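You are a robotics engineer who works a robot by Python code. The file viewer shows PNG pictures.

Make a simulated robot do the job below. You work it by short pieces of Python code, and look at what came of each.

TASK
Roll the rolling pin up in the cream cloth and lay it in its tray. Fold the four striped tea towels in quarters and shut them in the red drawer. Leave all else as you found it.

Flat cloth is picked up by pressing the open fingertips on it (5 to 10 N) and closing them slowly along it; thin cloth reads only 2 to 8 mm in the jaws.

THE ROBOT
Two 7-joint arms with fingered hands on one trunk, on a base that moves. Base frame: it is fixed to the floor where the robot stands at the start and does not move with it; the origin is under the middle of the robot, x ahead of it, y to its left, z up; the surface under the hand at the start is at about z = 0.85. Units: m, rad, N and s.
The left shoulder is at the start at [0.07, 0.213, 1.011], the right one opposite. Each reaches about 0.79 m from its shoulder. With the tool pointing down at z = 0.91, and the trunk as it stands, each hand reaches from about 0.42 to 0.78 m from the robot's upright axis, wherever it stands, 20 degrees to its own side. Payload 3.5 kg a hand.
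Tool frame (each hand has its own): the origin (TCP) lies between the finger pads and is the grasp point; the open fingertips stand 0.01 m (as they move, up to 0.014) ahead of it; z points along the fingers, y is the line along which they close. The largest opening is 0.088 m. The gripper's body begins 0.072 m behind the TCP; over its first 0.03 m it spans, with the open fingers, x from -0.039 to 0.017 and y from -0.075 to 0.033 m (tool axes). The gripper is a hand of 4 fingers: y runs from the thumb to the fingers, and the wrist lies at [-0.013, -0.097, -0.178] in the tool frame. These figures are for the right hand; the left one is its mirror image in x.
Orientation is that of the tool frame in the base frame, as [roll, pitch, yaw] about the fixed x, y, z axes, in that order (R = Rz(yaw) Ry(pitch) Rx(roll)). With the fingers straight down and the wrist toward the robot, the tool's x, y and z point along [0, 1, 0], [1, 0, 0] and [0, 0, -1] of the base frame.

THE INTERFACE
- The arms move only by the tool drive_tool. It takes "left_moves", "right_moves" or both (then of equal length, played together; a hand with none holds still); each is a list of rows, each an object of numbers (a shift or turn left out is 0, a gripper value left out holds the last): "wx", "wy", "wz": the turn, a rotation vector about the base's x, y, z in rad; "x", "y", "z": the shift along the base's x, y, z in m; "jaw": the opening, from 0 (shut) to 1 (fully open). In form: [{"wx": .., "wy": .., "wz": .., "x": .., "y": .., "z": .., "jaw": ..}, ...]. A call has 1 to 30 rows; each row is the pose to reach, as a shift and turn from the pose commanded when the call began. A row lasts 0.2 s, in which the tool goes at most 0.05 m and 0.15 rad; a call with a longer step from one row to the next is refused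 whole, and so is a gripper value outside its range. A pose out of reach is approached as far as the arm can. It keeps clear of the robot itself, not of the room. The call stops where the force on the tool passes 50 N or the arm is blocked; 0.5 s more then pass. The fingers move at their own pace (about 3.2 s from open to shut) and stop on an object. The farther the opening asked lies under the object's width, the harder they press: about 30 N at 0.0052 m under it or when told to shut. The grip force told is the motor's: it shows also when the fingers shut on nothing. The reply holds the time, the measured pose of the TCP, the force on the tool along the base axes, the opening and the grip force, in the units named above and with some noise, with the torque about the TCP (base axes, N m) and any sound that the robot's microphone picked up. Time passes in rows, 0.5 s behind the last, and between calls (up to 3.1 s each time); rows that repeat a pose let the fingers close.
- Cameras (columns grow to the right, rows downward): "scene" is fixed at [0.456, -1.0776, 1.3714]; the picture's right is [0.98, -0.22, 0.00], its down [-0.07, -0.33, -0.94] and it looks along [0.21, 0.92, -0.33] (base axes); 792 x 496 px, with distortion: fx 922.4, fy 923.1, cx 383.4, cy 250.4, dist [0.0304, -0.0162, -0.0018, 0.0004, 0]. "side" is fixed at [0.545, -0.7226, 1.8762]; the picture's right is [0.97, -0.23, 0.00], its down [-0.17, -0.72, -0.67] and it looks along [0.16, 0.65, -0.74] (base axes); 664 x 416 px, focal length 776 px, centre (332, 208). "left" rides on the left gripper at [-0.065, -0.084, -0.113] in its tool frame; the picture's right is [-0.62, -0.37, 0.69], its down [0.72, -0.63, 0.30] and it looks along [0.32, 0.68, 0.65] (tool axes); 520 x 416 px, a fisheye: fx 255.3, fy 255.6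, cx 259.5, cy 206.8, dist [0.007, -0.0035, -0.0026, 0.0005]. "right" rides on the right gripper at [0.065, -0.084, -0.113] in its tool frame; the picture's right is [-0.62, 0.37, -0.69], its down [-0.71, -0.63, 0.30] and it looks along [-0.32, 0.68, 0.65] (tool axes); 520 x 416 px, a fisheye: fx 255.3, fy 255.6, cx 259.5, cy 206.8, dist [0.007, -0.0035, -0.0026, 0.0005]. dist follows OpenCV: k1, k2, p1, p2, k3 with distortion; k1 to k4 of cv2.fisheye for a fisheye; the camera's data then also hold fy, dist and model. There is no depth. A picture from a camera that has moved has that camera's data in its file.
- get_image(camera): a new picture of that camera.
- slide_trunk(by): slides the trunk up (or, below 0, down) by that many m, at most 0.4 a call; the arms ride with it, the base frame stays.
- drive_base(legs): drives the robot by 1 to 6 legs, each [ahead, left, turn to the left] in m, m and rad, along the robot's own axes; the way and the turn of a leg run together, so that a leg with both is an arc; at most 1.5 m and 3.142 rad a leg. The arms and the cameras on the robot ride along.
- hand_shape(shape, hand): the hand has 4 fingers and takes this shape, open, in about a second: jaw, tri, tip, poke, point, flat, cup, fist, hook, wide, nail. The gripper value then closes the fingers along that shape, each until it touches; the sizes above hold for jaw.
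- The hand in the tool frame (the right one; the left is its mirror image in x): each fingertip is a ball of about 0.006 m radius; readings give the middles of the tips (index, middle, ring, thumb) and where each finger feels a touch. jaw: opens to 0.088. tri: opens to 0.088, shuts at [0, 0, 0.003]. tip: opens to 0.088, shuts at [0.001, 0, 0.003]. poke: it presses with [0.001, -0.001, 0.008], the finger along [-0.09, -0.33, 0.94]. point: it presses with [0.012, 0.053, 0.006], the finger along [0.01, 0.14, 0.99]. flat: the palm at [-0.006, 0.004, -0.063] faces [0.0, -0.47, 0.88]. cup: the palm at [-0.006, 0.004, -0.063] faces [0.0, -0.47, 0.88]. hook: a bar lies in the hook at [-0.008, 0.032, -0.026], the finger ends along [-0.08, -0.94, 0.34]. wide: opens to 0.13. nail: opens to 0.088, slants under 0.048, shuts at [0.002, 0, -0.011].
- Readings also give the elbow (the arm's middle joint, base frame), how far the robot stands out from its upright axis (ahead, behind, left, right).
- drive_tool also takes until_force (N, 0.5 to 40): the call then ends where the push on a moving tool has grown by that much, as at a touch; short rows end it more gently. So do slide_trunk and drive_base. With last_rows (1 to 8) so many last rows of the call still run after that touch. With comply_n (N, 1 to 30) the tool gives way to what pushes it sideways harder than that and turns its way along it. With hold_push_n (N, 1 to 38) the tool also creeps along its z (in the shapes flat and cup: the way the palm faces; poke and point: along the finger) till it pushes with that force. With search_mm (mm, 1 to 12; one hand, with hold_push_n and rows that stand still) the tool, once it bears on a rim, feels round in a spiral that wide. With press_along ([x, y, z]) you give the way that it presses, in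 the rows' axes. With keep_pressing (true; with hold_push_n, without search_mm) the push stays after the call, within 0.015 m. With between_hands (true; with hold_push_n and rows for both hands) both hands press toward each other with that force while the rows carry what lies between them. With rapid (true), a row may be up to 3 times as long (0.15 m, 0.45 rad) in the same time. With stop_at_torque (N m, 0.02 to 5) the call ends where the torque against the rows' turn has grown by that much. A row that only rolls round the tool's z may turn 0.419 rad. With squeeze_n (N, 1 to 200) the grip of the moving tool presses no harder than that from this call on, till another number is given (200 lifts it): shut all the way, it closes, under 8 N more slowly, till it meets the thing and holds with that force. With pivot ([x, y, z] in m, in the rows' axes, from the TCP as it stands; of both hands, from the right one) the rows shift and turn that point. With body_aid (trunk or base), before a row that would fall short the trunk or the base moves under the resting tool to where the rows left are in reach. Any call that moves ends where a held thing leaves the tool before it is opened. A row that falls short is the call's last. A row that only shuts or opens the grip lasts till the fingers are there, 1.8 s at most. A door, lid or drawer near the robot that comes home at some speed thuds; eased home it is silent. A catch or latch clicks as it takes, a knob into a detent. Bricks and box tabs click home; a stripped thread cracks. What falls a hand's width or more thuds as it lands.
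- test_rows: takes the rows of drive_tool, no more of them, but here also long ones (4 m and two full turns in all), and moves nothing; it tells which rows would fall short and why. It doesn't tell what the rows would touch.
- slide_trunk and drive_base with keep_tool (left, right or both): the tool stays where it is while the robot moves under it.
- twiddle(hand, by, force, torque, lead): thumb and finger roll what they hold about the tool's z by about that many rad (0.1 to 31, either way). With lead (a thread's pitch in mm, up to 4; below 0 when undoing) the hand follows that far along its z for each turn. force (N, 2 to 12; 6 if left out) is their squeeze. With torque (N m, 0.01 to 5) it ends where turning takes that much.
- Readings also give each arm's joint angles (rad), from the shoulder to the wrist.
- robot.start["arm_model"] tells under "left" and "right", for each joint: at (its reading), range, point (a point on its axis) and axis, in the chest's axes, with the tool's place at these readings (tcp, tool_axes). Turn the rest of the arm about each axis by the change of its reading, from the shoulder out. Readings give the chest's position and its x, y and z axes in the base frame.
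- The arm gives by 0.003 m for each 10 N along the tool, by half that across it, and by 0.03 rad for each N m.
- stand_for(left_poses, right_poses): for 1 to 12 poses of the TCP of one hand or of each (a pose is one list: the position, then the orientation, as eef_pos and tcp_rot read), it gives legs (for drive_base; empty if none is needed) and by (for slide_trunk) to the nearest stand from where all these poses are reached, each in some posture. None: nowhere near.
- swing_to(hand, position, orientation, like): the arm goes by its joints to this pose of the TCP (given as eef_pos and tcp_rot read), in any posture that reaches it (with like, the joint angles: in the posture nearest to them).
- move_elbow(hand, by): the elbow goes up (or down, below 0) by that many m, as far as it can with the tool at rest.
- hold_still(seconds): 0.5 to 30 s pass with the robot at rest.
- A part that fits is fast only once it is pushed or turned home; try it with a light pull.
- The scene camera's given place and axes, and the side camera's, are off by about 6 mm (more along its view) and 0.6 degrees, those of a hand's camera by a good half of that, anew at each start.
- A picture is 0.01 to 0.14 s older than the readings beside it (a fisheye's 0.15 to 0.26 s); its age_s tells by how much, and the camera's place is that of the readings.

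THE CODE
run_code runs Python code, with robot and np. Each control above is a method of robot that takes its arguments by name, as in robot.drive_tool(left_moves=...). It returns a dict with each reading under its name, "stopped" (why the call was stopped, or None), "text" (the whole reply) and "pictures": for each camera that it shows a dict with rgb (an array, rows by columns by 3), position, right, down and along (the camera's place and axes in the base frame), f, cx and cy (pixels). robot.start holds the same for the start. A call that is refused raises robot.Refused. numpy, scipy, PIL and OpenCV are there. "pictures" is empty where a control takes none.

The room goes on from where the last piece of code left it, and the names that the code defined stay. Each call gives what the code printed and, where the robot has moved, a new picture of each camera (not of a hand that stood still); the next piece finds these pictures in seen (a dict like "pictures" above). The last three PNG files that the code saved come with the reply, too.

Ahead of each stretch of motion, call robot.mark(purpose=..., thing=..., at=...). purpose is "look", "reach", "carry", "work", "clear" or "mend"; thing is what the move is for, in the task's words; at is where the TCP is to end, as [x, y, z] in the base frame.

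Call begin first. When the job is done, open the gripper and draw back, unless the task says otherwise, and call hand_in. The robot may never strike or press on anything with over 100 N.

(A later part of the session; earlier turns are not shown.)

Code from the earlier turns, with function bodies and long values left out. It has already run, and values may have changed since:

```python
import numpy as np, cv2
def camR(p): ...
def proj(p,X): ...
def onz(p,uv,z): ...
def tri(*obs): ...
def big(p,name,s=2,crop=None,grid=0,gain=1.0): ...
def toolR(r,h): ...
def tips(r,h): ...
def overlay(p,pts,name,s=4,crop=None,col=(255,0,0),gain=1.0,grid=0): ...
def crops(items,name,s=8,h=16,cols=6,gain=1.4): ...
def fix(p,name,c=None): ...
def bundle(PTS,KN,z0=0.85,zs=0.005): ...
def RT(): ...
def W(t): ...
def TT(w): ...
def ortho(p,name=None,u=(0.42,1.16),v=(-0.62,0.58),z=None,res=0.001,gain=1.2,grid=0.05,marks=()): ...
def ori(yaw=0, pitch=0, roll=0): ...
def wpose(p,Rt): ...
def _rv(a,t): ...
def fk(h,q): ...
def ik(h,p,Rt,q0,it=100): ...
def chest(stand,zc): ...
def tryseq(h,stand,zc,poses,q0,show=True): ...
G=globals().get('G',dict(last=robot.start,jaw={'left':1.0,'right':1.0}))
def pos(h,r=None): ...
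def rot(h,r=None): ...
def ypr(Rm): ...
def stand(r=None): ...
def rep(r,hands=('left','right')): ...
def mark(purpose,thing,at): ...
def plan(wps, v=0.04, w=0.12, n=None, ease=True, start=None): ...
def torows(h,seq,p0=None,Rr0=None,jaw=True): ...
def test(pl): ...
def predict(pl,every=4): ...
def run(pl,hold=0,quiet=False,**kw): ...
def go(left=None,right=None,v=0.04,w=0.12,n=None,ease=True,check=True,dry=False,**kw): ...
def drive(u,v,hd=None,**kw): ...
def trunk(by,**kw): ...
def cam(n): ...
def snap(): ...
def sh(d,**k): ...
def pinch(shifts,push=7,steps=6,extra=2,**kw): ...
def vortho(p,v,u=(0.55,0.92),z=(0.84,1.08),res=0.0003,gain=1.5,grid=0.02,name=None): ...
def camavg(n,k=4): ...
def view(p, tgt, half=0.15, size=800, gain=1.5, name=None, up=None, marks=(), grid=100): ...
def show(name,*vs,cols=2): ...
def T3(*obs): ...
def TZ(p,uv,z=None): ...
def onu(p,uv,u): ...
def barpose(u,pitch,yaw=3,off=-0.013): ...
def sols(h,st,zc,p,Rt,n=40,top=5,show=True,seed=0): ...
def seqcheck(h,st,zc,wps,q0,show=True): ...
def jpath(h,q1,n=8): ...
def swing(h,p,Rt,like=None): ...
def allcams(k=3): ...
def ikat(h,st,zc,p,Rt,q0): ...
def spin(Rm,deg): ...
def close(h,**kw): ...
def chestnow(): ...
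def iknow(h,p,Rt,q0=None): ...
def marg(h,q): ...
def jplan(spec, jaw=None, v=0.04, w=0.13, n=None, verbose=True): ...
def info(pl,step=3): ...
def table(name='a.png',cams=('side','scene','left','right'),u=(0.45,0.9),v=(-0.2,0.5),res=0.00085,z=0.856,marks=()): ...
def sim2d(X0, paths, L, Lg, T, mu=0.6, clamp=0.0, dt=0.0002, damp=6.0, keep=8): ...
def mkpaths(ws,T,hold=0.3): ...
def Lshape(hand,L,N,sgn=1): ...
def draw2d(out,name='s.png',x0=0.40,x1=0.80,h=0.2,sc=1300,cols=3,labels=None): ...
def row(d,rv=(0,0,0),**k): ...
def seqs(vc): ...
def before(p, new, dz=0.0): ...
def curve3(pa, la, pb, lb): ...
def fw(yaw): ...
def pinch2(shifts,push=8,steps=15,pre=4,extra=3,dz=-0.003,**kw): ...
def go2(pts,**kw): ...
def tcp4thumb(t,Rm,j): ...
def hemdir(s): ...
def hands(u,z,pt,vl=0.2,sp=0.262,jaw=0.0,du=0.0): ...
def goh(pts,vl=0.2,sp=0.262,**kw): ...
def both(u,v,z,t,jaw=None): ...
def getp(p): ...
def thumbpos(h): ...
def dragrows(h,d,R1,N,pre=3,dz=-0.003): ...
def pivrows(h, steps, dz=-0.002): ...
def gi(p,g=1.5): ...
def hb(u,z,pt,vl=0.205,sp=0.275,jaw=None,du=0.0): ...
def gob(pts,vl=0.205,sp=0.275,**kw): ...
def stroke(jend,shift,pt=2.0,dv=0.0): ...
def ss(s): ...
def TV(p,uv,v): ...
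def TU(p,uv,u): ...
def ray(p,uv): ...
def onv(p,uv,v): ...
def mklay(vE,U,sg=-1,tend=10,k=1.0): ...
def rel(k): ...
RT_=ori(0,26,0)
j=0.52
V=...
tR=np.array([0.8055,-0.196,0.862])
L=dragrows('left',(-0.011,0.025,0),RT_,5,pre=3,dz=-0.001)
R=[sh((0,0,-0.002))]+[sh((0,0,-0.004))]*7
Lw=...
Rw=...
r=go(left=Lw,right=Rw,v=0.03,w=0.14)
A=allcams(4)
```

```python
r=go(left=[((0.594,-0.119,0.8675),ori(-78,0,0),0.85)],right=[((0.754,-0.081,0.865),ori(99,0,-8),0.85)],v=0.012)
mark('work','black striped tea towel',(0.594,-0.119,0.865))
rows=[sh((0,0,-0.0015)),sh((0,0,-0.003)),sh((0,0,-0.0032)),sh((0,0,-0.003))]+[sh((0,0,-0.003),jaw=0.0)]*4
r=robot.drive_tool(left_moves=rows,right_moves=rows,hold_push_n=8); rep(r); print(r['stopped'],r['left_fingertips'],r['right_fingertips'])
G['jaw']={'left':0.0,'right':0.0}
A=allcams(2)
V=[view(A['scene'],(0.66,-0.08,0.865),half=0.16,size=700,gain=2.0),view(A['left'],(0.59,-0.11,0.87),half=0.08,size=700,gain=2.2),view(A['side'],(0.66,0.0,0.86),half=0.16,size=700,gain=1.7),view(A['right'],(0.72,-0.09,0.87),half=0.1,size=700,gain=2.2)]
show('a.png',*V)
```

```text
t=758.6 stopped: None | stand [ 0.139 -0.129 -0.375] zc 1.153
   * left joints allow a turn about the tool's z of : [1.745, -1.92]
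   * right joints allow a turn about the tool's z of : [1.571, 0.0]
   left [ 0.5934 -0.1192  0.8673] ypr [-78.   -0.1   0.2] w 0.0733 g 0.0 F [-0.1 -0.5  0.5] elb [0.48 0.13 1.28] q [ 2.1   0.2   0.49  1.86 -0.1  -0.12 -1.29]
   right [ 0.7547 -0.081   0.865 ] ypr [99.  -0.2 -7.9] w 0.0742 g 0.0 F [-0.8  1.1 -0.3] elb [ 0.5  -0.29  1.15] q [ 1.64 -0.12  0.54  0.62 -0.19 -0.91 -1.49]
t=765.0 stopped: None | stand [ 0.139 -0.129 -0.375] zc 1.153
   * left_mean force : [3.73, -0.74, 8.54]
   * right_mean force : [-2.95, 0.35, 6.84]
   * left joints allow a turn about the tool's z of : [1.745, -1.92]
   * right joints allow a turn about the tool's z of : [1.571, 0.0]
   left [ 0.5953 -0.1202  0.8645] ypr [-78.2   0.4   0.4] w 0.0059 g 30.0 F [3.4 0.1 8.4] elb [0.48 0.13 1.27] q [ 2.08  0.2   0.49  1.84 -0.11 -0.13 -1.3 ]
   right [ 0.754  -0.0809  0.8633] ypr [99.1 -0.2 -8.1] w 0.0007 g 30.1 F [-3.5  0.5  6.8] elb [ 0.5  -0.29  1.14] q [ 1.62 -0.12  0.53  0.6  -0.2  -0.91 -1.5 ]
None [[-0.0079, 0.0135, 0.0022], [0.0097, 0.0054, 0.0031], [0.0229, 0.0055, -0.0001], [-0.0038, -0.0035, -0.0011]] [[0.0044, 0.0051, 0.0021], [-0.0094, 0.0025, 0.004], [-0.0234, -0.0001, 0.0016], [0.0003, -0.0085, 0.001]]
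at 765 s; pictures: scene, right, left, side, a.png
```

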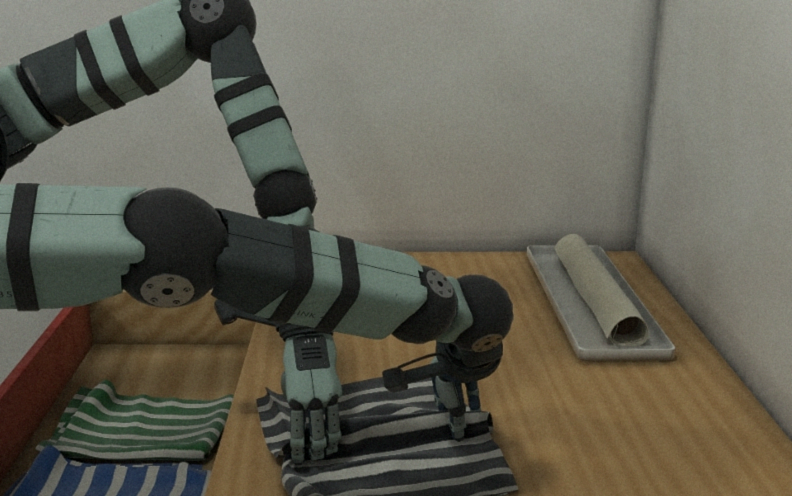

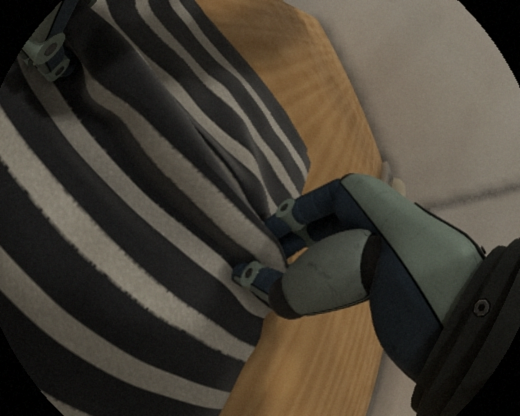

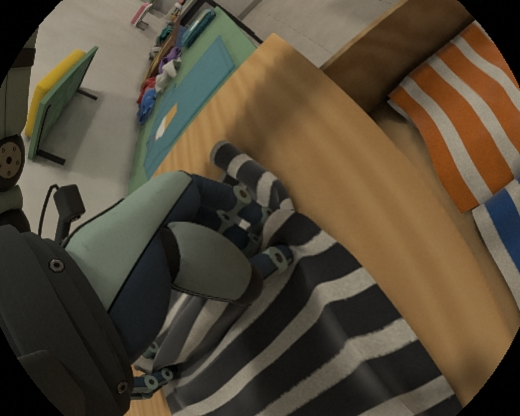

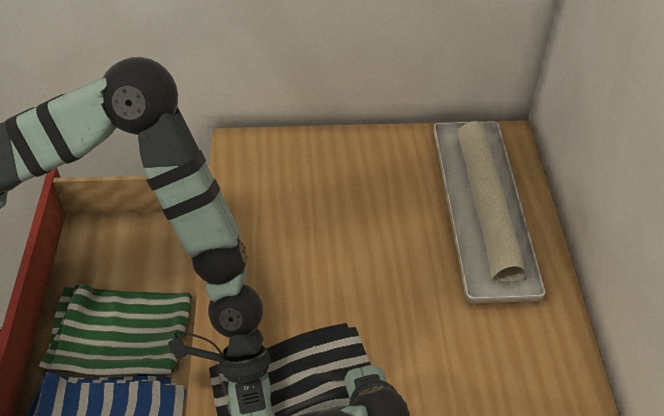

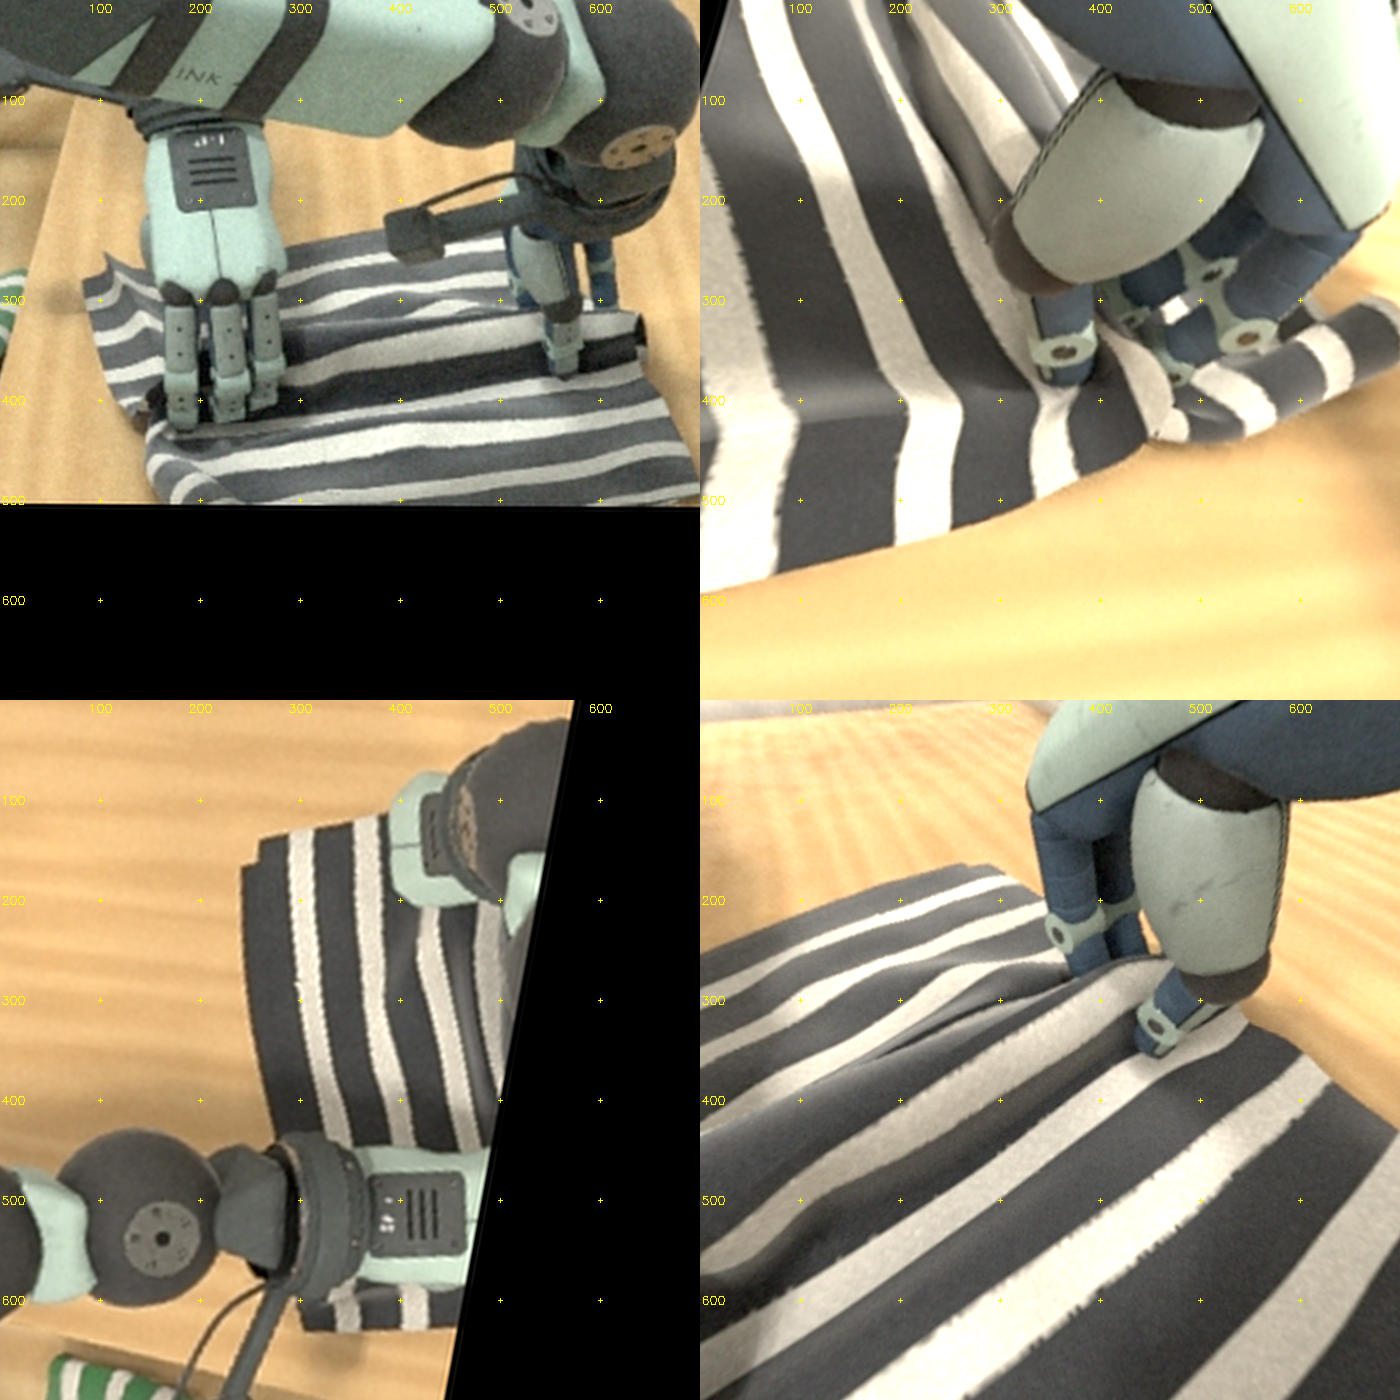

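```python
qL=G['last']['left_joint angles']; qR=G['last']['right_joint angles']
D=0.16; U=0.272; vE=0.352
lay=mklay(vE,U,sg=1,tend=0)
print(np.round(lay,3))
for st,zc in [((-0.06,0.0,20),1.153),((-0.06,0.0,30),1.153),((-0.06,0.03,25),1.153),((-0.04,-0.02,30),1.153),((-0.06,0.05,30),1.153),((-0.06,0.0,30),1.22)]:
    for i,h in enumerate(('left','right')):
        seqcheck(h,st,zc,[both(*p)[i][:2] for p in lay+[(U,vE,0.93,0)]],qL if i==0 else qR)
```

```text
[[  0.284   0.147   1.045  -4.   ]
 [  0.284   0.135   0.95  -12.   ]
 [  0.283   0.14    0.885 -22.   ]
 [  0.282   0.16    0.868 -24.   ]
 [  0.28    0.202   0.858 -24.   ]
 [  0.278   0.242   0.848 -21.   ]
 [  0.276   0.287   0.83  -16.   ]
 [  0.274   0.328   0.802 -12.   ]
 [  0.272   0.352   0.768   0.   ]]
   left (-0.06, 0.0, 20) 1.153 err 0.0002 margin 0.43 (j1) elbow max v 0.45 end q [ 2.34  0.46  0.04  1.74 -0.3  -0.92 -1.95] [0.08 0.42 1.32]
   right (-0.06, 0.0, 20) 1.153 err 0.0267 margin 0.04 (j2) elbow max v 0.03 end q [ 1.78 -0.29  0.84  0.71  0.33 -0.63 -1.17] [0.3  0.02 1.19]
   left (-0.06, 0.0, 30) 1.153 err 0.0002 margin 0.52 (j1) elbow max v 0.44 end q [ 2.2   0.28  0.22  1.56 -0.36 -1.   -1.86] [0.07 0.41 1.3 ]
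   right (-0.06, 0.0, 30) 1.153 err 0.0002 margin 0.20 (j2) elbow max v 0.06 end q [ 1.96 -0.06  0.59  1.11  0.05 -0.46 -0.9 ] [0.33 0.02 1.24]
   left (-0.06, 0.03, 25) 1.153 err 0.0002 margin 0.49 (j1) elbow max v 0.46 end q [ 2.29  0.34  0.17  1.73 -0.32 -0.88 -1.88] [0.08 0.43 1.32]
   right (-0.06, 0.03, 25) 1.153 err 0.0002 margin 0.16 (j2) elbow max v 0.06 end q [ 1.97 -0.1   0.62  1.13  0.04 -0.46 -0.92] [0.32 0.02 1.25]
   left (-0.04, -0.02, 30) 1.153 err 0.0002 margin 0.48 (j1) elbow max v 0.43 end q [ 2.23  0.33  0.16  1.59 -0.35 -1.01 -1.92] [0.07 0.4  1.3 ]
   right (-0.04, -0.02, 30) 1.153 err 0.0002 margin 0.14 (j2) elbow max v 0.05 end q [ 1.96 -0.12  0.61  1.08  0.07 -0.45 -0.86] [0.34 0.01 1.24]
   left (-0.06, 0.05, 30) 1.153 err 0.0002 margin 0.46 (j2) elbow max v 0.47 end q [ 2.24  0.23  0.27  1.68 -0.34 -0.88 -1.81] [0.07 0.44 1.31]
   right (-0.06, 0.05, 30) 1.153 err 0.0002 margin 0.31 (j1) elbow max v 0.07 end q [ 2.06  0.07  0.56  1.36  0.02 -0.36 -0.94] [0.34 0.03 1.27]
   left (-0.06, 0.0, 30) 1.22 err 0.0002 margin 0.50 (j2) elbow max v 0.43 end q [ 2.03  0.25  0.18  1.49 -0.39 -0.9  -1.91] [0.09 0.41 1.32]
   right (-0.06, 0.0, 30) 1.22 err 0.0044 margin 0.12 (j2) elbow max v 0.06 end q [ 1.78 -0.05  0.66  1.03  0.12 -0.38 -1.04] [0.34 0.02 1.26]
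at 765 s; pictures: none, as the robot has not moved
```

```python
NS=(-0.06,0.01,30); D=0.161
pn=np.array(before((0.295,0.16,1.045),NS)); pf=np.array(before((0.295+D,0.16,1.045),NS)); print(pn,pf)
def line2(c,ang,z,rl=0):
    e=np.array([np.cos(np.radians(ang)),np.sin(np.radians(ang))])*D/2; c=np.array(c)
    return (tuple(c-e)+(z,),ori(-90+ang,0,0),None),(tuple(c+e)+(z-0.002,),ori(90+ang+rl*0.5,0,rl),None)
cE=(pn[:2]+pf[:2])/2
Ws=[line2((0.674,-0.1005),13.5,0.90,-8),line2((0.655,-0.115),8,0.99,-6),line2((0.62,-0.165),-10,1.035,-3),line2(cE,-30.4,1.045,0)]
mark('carry','black striped tea towel',tuple(pn))
r=go(left=[w[0] for w in Ws],right=[w[1] for w in Ws],v=0.022,w=0.09)
A=allcams(2)
V=[view(A['scene'],(0.58,-0.22,0.97),half=0.15,size=700,gain=2.0),view(A['left'],(0.51,-0.19,0.96),half=0.14,size=700,gain=2.0),view(A['right'],(0.62,-0.25,0.96),half=0.14,size=700,gain=2.0)]
show('a.png',*V)
```

```text
[ 0.52142649 -0.17871237  1.045     ] [ 0.66032699 -0.26012276  1.045     ]
t=768.7 stopped: None | stand [ 0.139 -0.129 -0.375] zc 1.154
   * left joints allow a turn about the tool's z of : [1.396, -2.269]
   * right joints allow a turn about the tool's z of : [1.92, -3.142]
   left [ 0.52   -0.1792  1.0404] ypr [-120.5   -0.3   -0.2] w 0.004 g 29.8 F [ 1.1 -1.4  0.6] elb [0.42 0.1  1.37] q [ 2.45  0.11  0.69  1.78 -0.22 -0.83 -1.42]
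   right [ 0.6603 -0.2618  1.0385] ypr [59.3  0.2  0.3] w 0.0 g 30.2 F [-2.1  2.  -0.5] elb [ 0.39 -0.46  1.36] q [ 2.54  0.46  0.39  1.79  0.04 -0.5  -1.08]
at 772 s; pictures: scene, right, left, side, a.png
```

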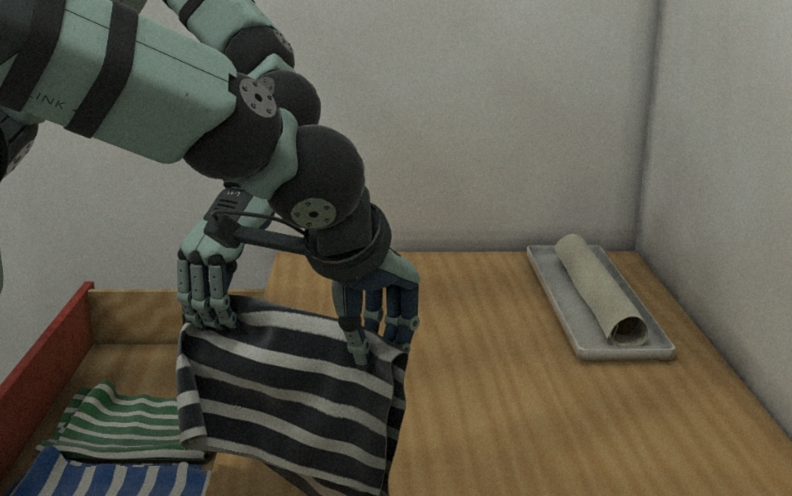

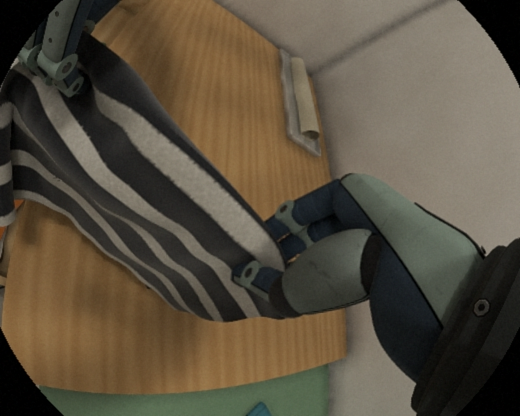

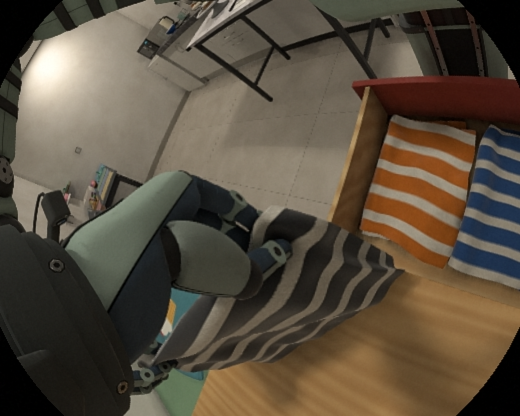

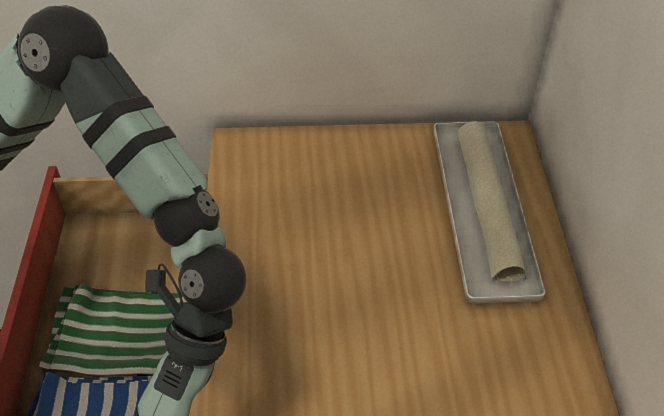

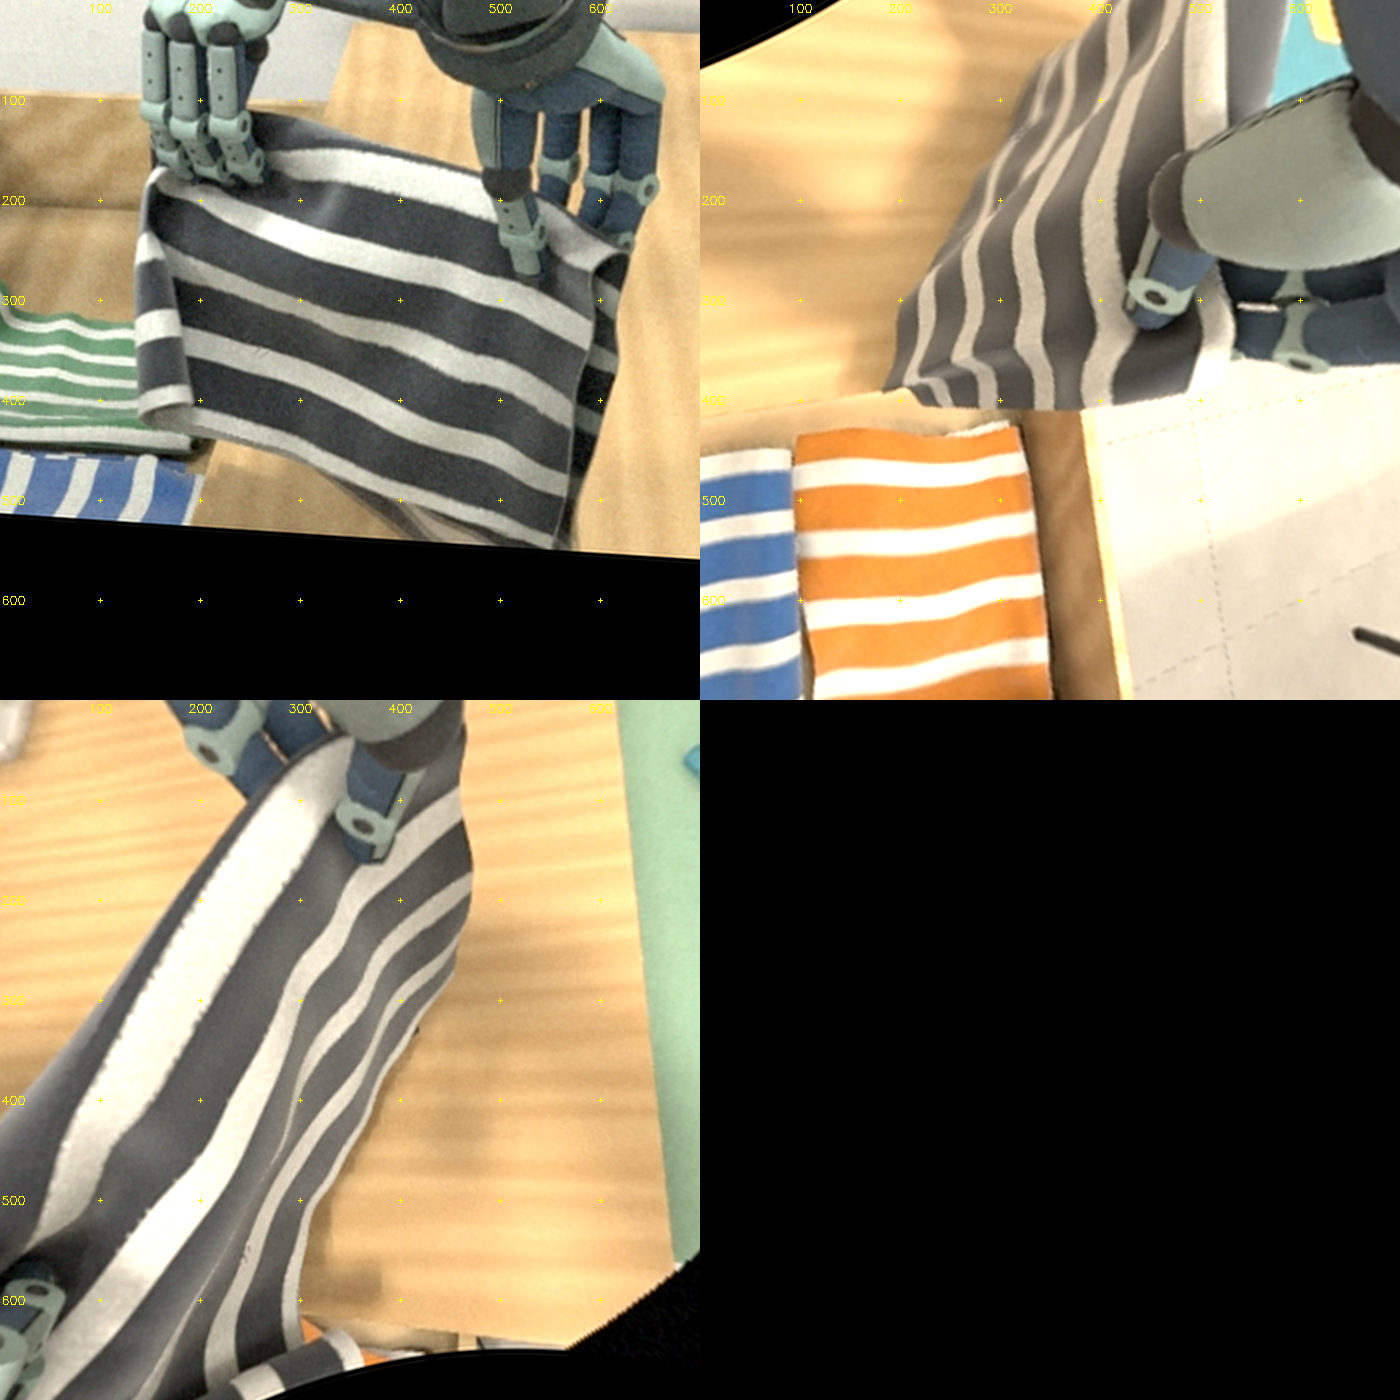

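```python
A=allcams(8)
V=[view(A['scene'],(0.62,-0.24,0.96),half=0.11,size=800,gain=2.6),view(A['left'],(0.58,-0.2,0.92),half=0.12,size=800,gain=2.2)]
show('a.png',*V)
for uv in [(265,460),(300,487),(340,494)]: print(onv(A['scene'],uv,-0.23))
```

```text
[ 0.5661 -0.23    0.9188]
[ 0.5974 -0.23    0.89  ]
[ 0.6343 -0.23    0.8823]
at 772 s; pictures: a.png
```

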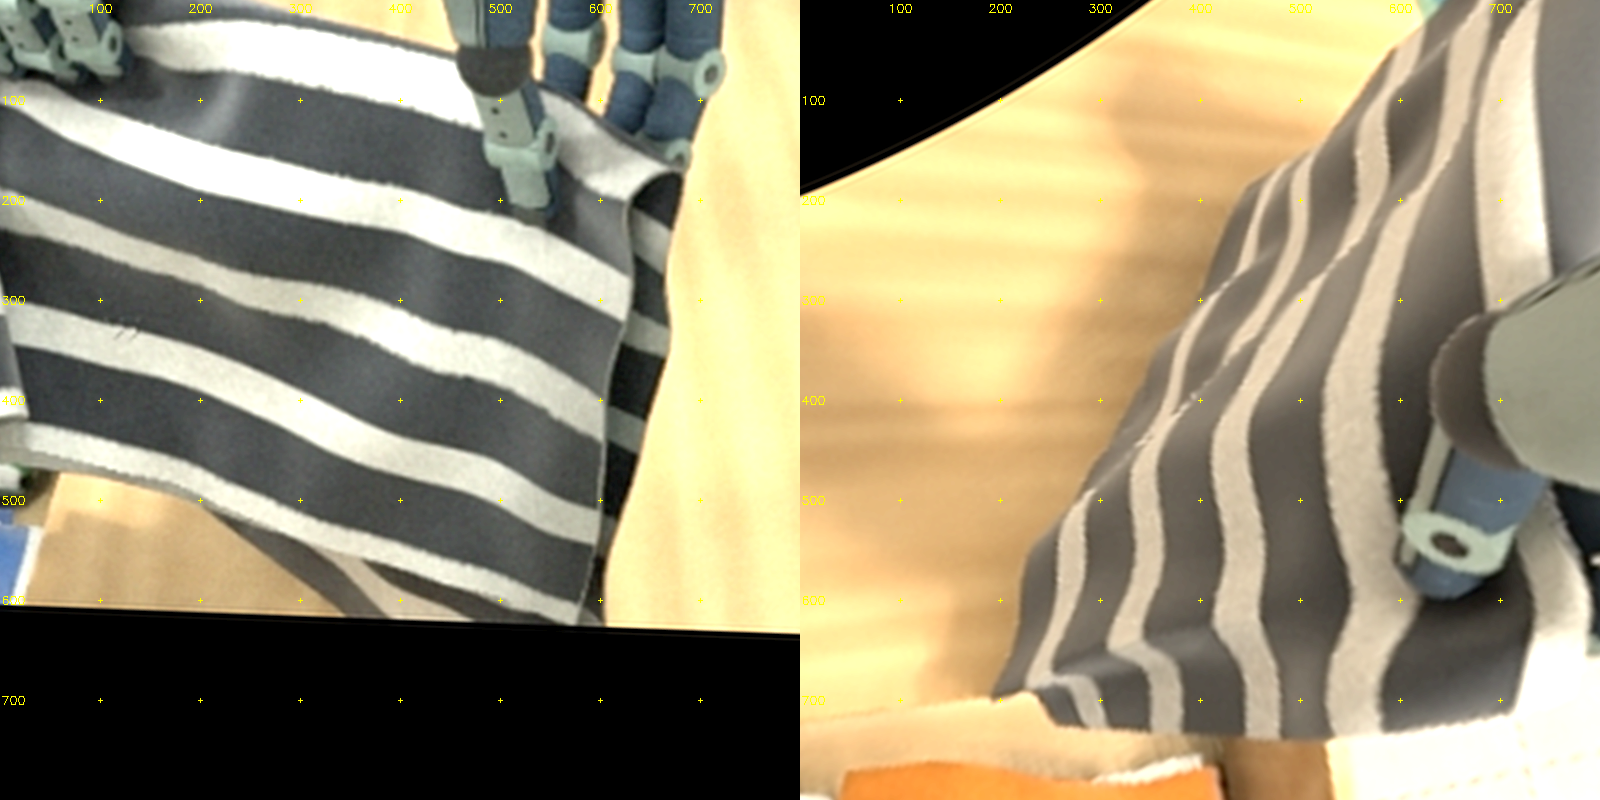

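```python
Ws=[line2((0.625,-0.14),-15,1.06,-2),line2((0.66,-0.05),0,1.07,-4)]
mark('mend','black striped tea towel',Ws[-1][0][0])
r=go(left=[w[0] for w in Ws],right=[w[1] for w in Ws],v=0.022,w=0.09)
A=allcams(4)
V=[view(A['scene'],(0.66,-0.05,0.97),half=0.16,size=700,gain=2.4),view(A['side'],(0.66,-0.05,0.97),half=0.16,size=700,gain=2.0),view(A['left'],(0.62,-0.05,0.96),half=0.14,size=700,gain=2.0),view(A['right'],(0.70,-0.05,0.96),half=0.14,size=700,gain=2.0)]
show('a.png',*V)
```

```text
t=774.5 stopped: None | stand [ 0.139 -0.129 -0.375] zc 1.153
   * left joints allow a turn about the tool's z of : [1.92, -2.618]
   * right joints allow a turn about the tool's z of : [1.396, -0.175]
   left [ 0.58   -0.0479  1.0703] ypr [-90.1   0.   -0.3] w 0.0036 g 30.1 F [-0.  -0.8 -0.1] elb [0.37 0.2  1.38] q [ 2.63  0.44  0.46  1.89 -0.07 -0.76 -1.32]
   right [ 0.7408 -0.0479  1.068 ] ypr [87.9 -0.3 -4.2] w 0.0 g 30.2 F [-1.3  0.7 -0.6] elb [ 0.48 -0.29  1.27] q [ 2.07 -0.12  0.65  0.78 -0.11 -1.03 -1.11]
at 778 s; pictures: scene, right, left, side, a.png
```

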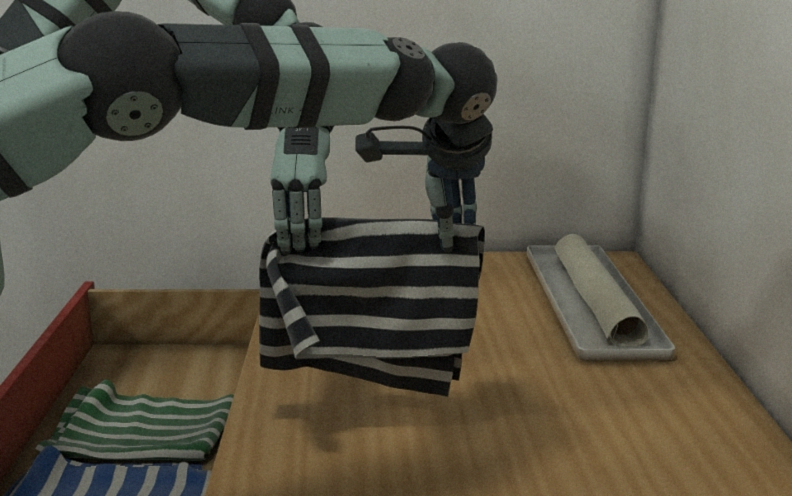

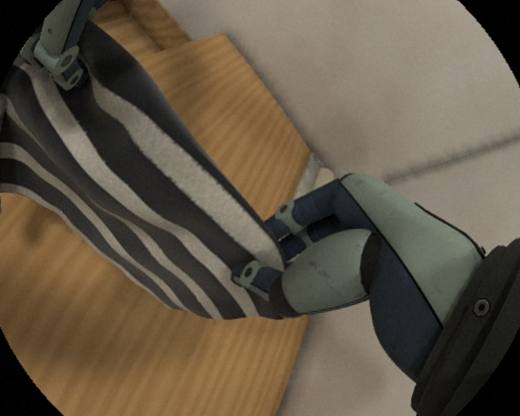

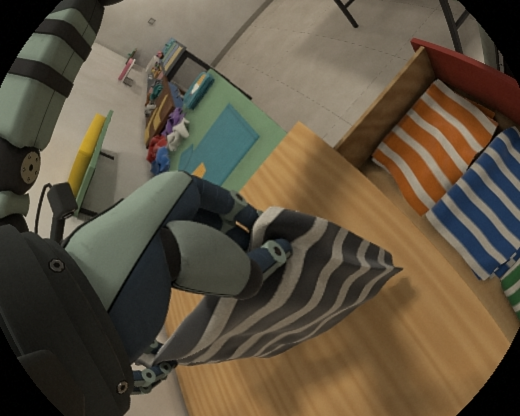

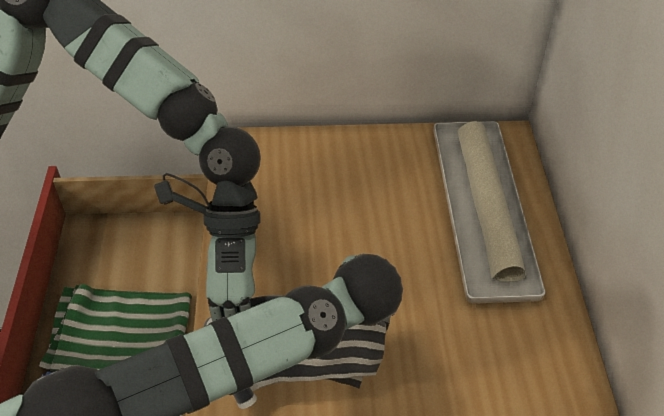

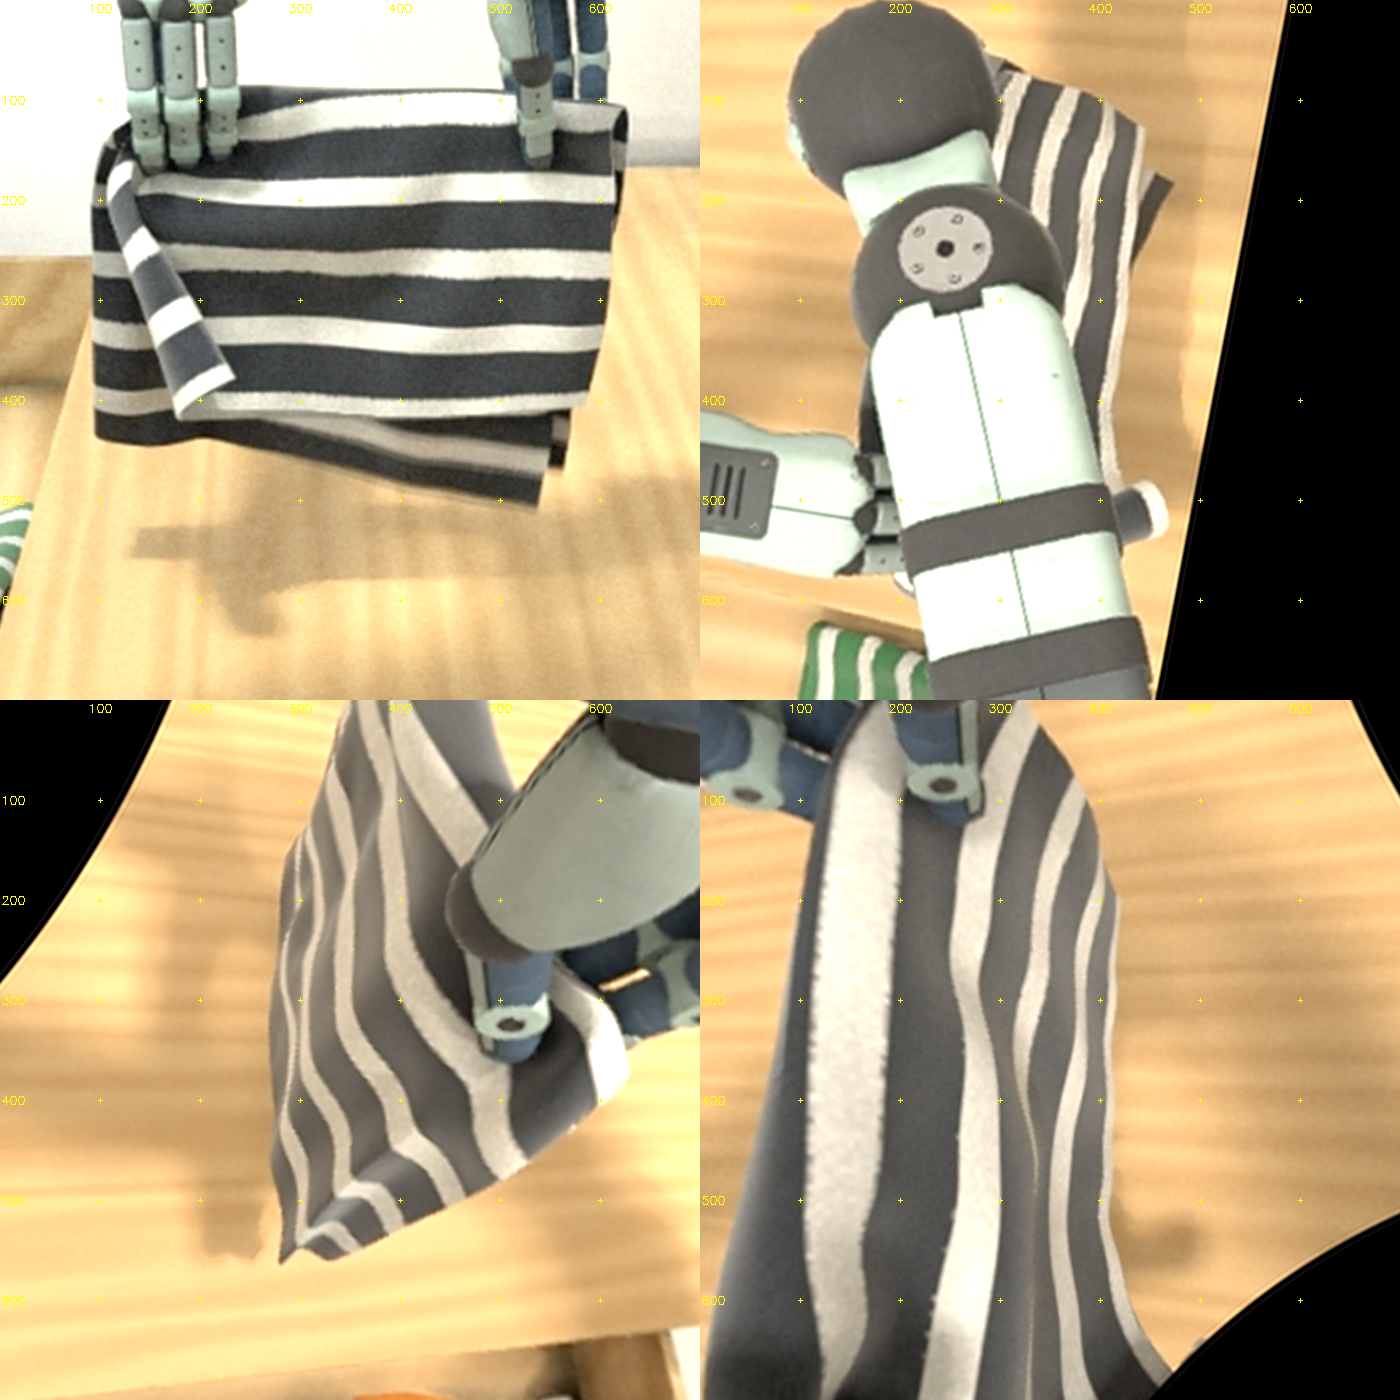

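```python
print('far -v outer',T3((V[0],(588,403)),(V[1],(445,128))))
print('far +v inner',T3((V[0],(538,507)),(V[1],(473,182))))
print('near -v',T3((V[0],(207,398)),(V[1],(460,510))))
print('near +v',T3((V[0],(97,437)),(V[2],(300,552))))
for v in (-0.04,-0.03,-0.02): print('far +v outer',onv(V[0],(565,468),v))
print('ridge end',onv(V[0],(620,103),-0.048))
A=allcams(10)
show('a.png',view(A['scene'],(0.76,-0.05,0.99),half=0.1,size=900,gain=3.2))
```

```text
far -v outer (array([ 0.7672, -0.0722,  0.9536]), [0.0004, 0.0004])
far +v inner (array([ 0.7481, -0.0575,  0.8927]), [0.0001, 0.0001])
near -v (array([ 0.5994, -0.125 ,  0.9807]), [0.0003, 0.0003])
near +v (array([ 0.5444, -0.0359,  0.919 ]), [0.0038, 0.0038])
far +v outer [ 0.762  -0.04    0.9043]
far +v outer [ 0.7631 -0.03    0.8992]
far +v outer [ 0.7642 -0.02    0.8941]
ridge end [ 0.778  -0.048   1.0869]
at 778 s; pictures: a.png
```

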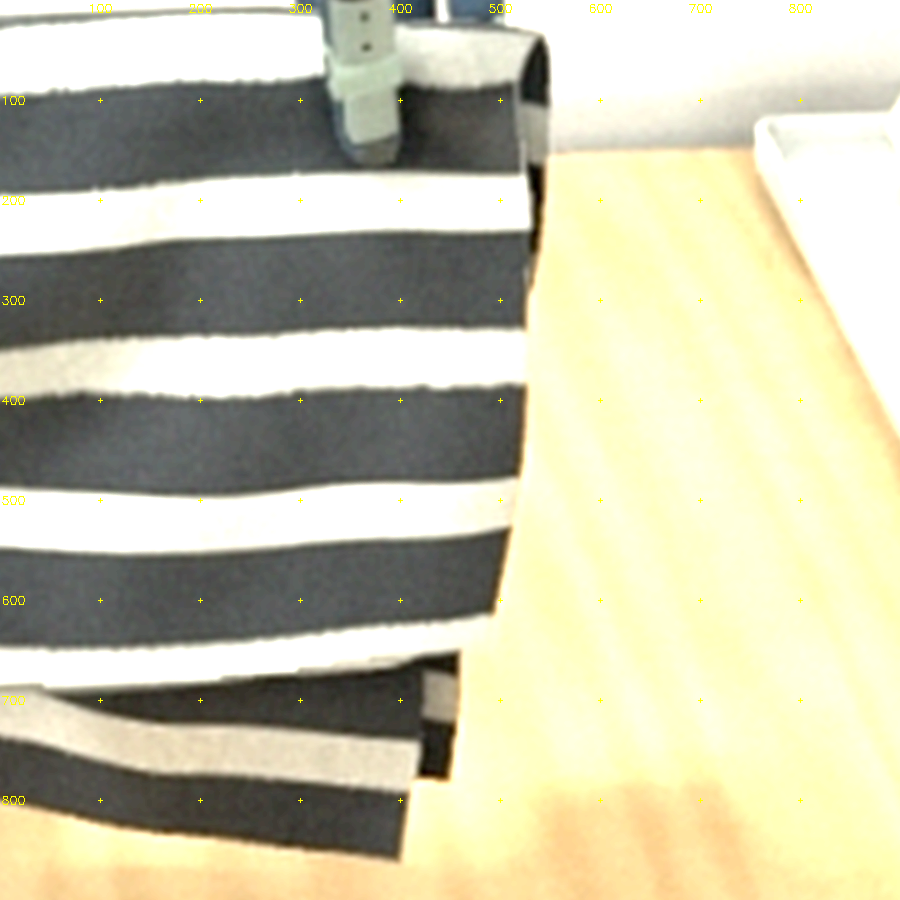

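```python
mark('carry','black striped tea towel',(0.285,0.205,0.985))
drive(*NS)
D=0.16; U=0.272
Ws=[line2((0.355,0.275),14,1.045,-2),line2((U+0.006+D/2,0.205),0,0.99,0)]
r=go(left=[Ws[0][0],both(U+0.006,0.205,0.985,-8)[0]],right=[Ws[0][1],both(U+0.006,0.205,0.985,-8)[1]],v=0.022,w=0.09)
A=allcams(3)
V=[view(A['scene'],(0.36,0.22,0.88),half=0.19,size=700,gain=2.2),view(A['side'],(0.36,0.22,0.85),half=0.19,size=700,gain=1.8),view(A['left'],(0.3,0.22,0.86),half=0.15,size=700,gain=2.0),view(A['right'],(0.39,0.2,0.86),half=0.15,size=700,gain=2.0)]
show('a.png',*V)
```

```text
t=780.9 stopped: None | stand [-0.058  0.008 30.107] zc 1.153
   left [0.2811 0.2995 1.0703] ypr [-59.7   0.   -0.3] w 0.0036 g 30.2 F [ 1.  -0.4 -0.3] elb [-0.02  0.4   1.38] q [ 2.63  0.44  0.46  1.89 -0.07 -0.76 -1.31]
   right [0.4203 0.3811 1.068 ] ypr [118.3  -0.3  -4.2] w 0.0 g 29.9 F [-1.6  0.2 -1. ] elb [0.31 0.04 1.27] q [ 2.07 -0.12  0.65  0.78 -0.11 -1.03 -1.11]
t=784.4 stopped: None | stand [-0.058  0.008 30.107] zc 1.153
   * left joints allow a turn about the tool's z of : [1.396, -2.618]
   * right joints allow a turn about the tool's z of : [1.571, -1.92]
   left [0.2782 0.2041 0.9857] ypr [-90.    8.   -0.2] w 0.0036 g 29.7 F [ 0.6 -0.5  0.5] elb [0.07 0.4  1.33] q [ 2.3   0.26  0.55  1.83 -0.28 -0.8  -1.63]
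   right [0.4378 0.2036 0.9843] ypr [89.9 -8.2  0. ] w 0.0 g 30.1 F [-1.7  0.4 -0.6] elb [ 0.32 -0.08  1.35] q [ 2.39  0.22  0.42  1.7   0.05 -0.46 -0.96]
at 785 s; pictures: scene, right, left, side, a.png
```

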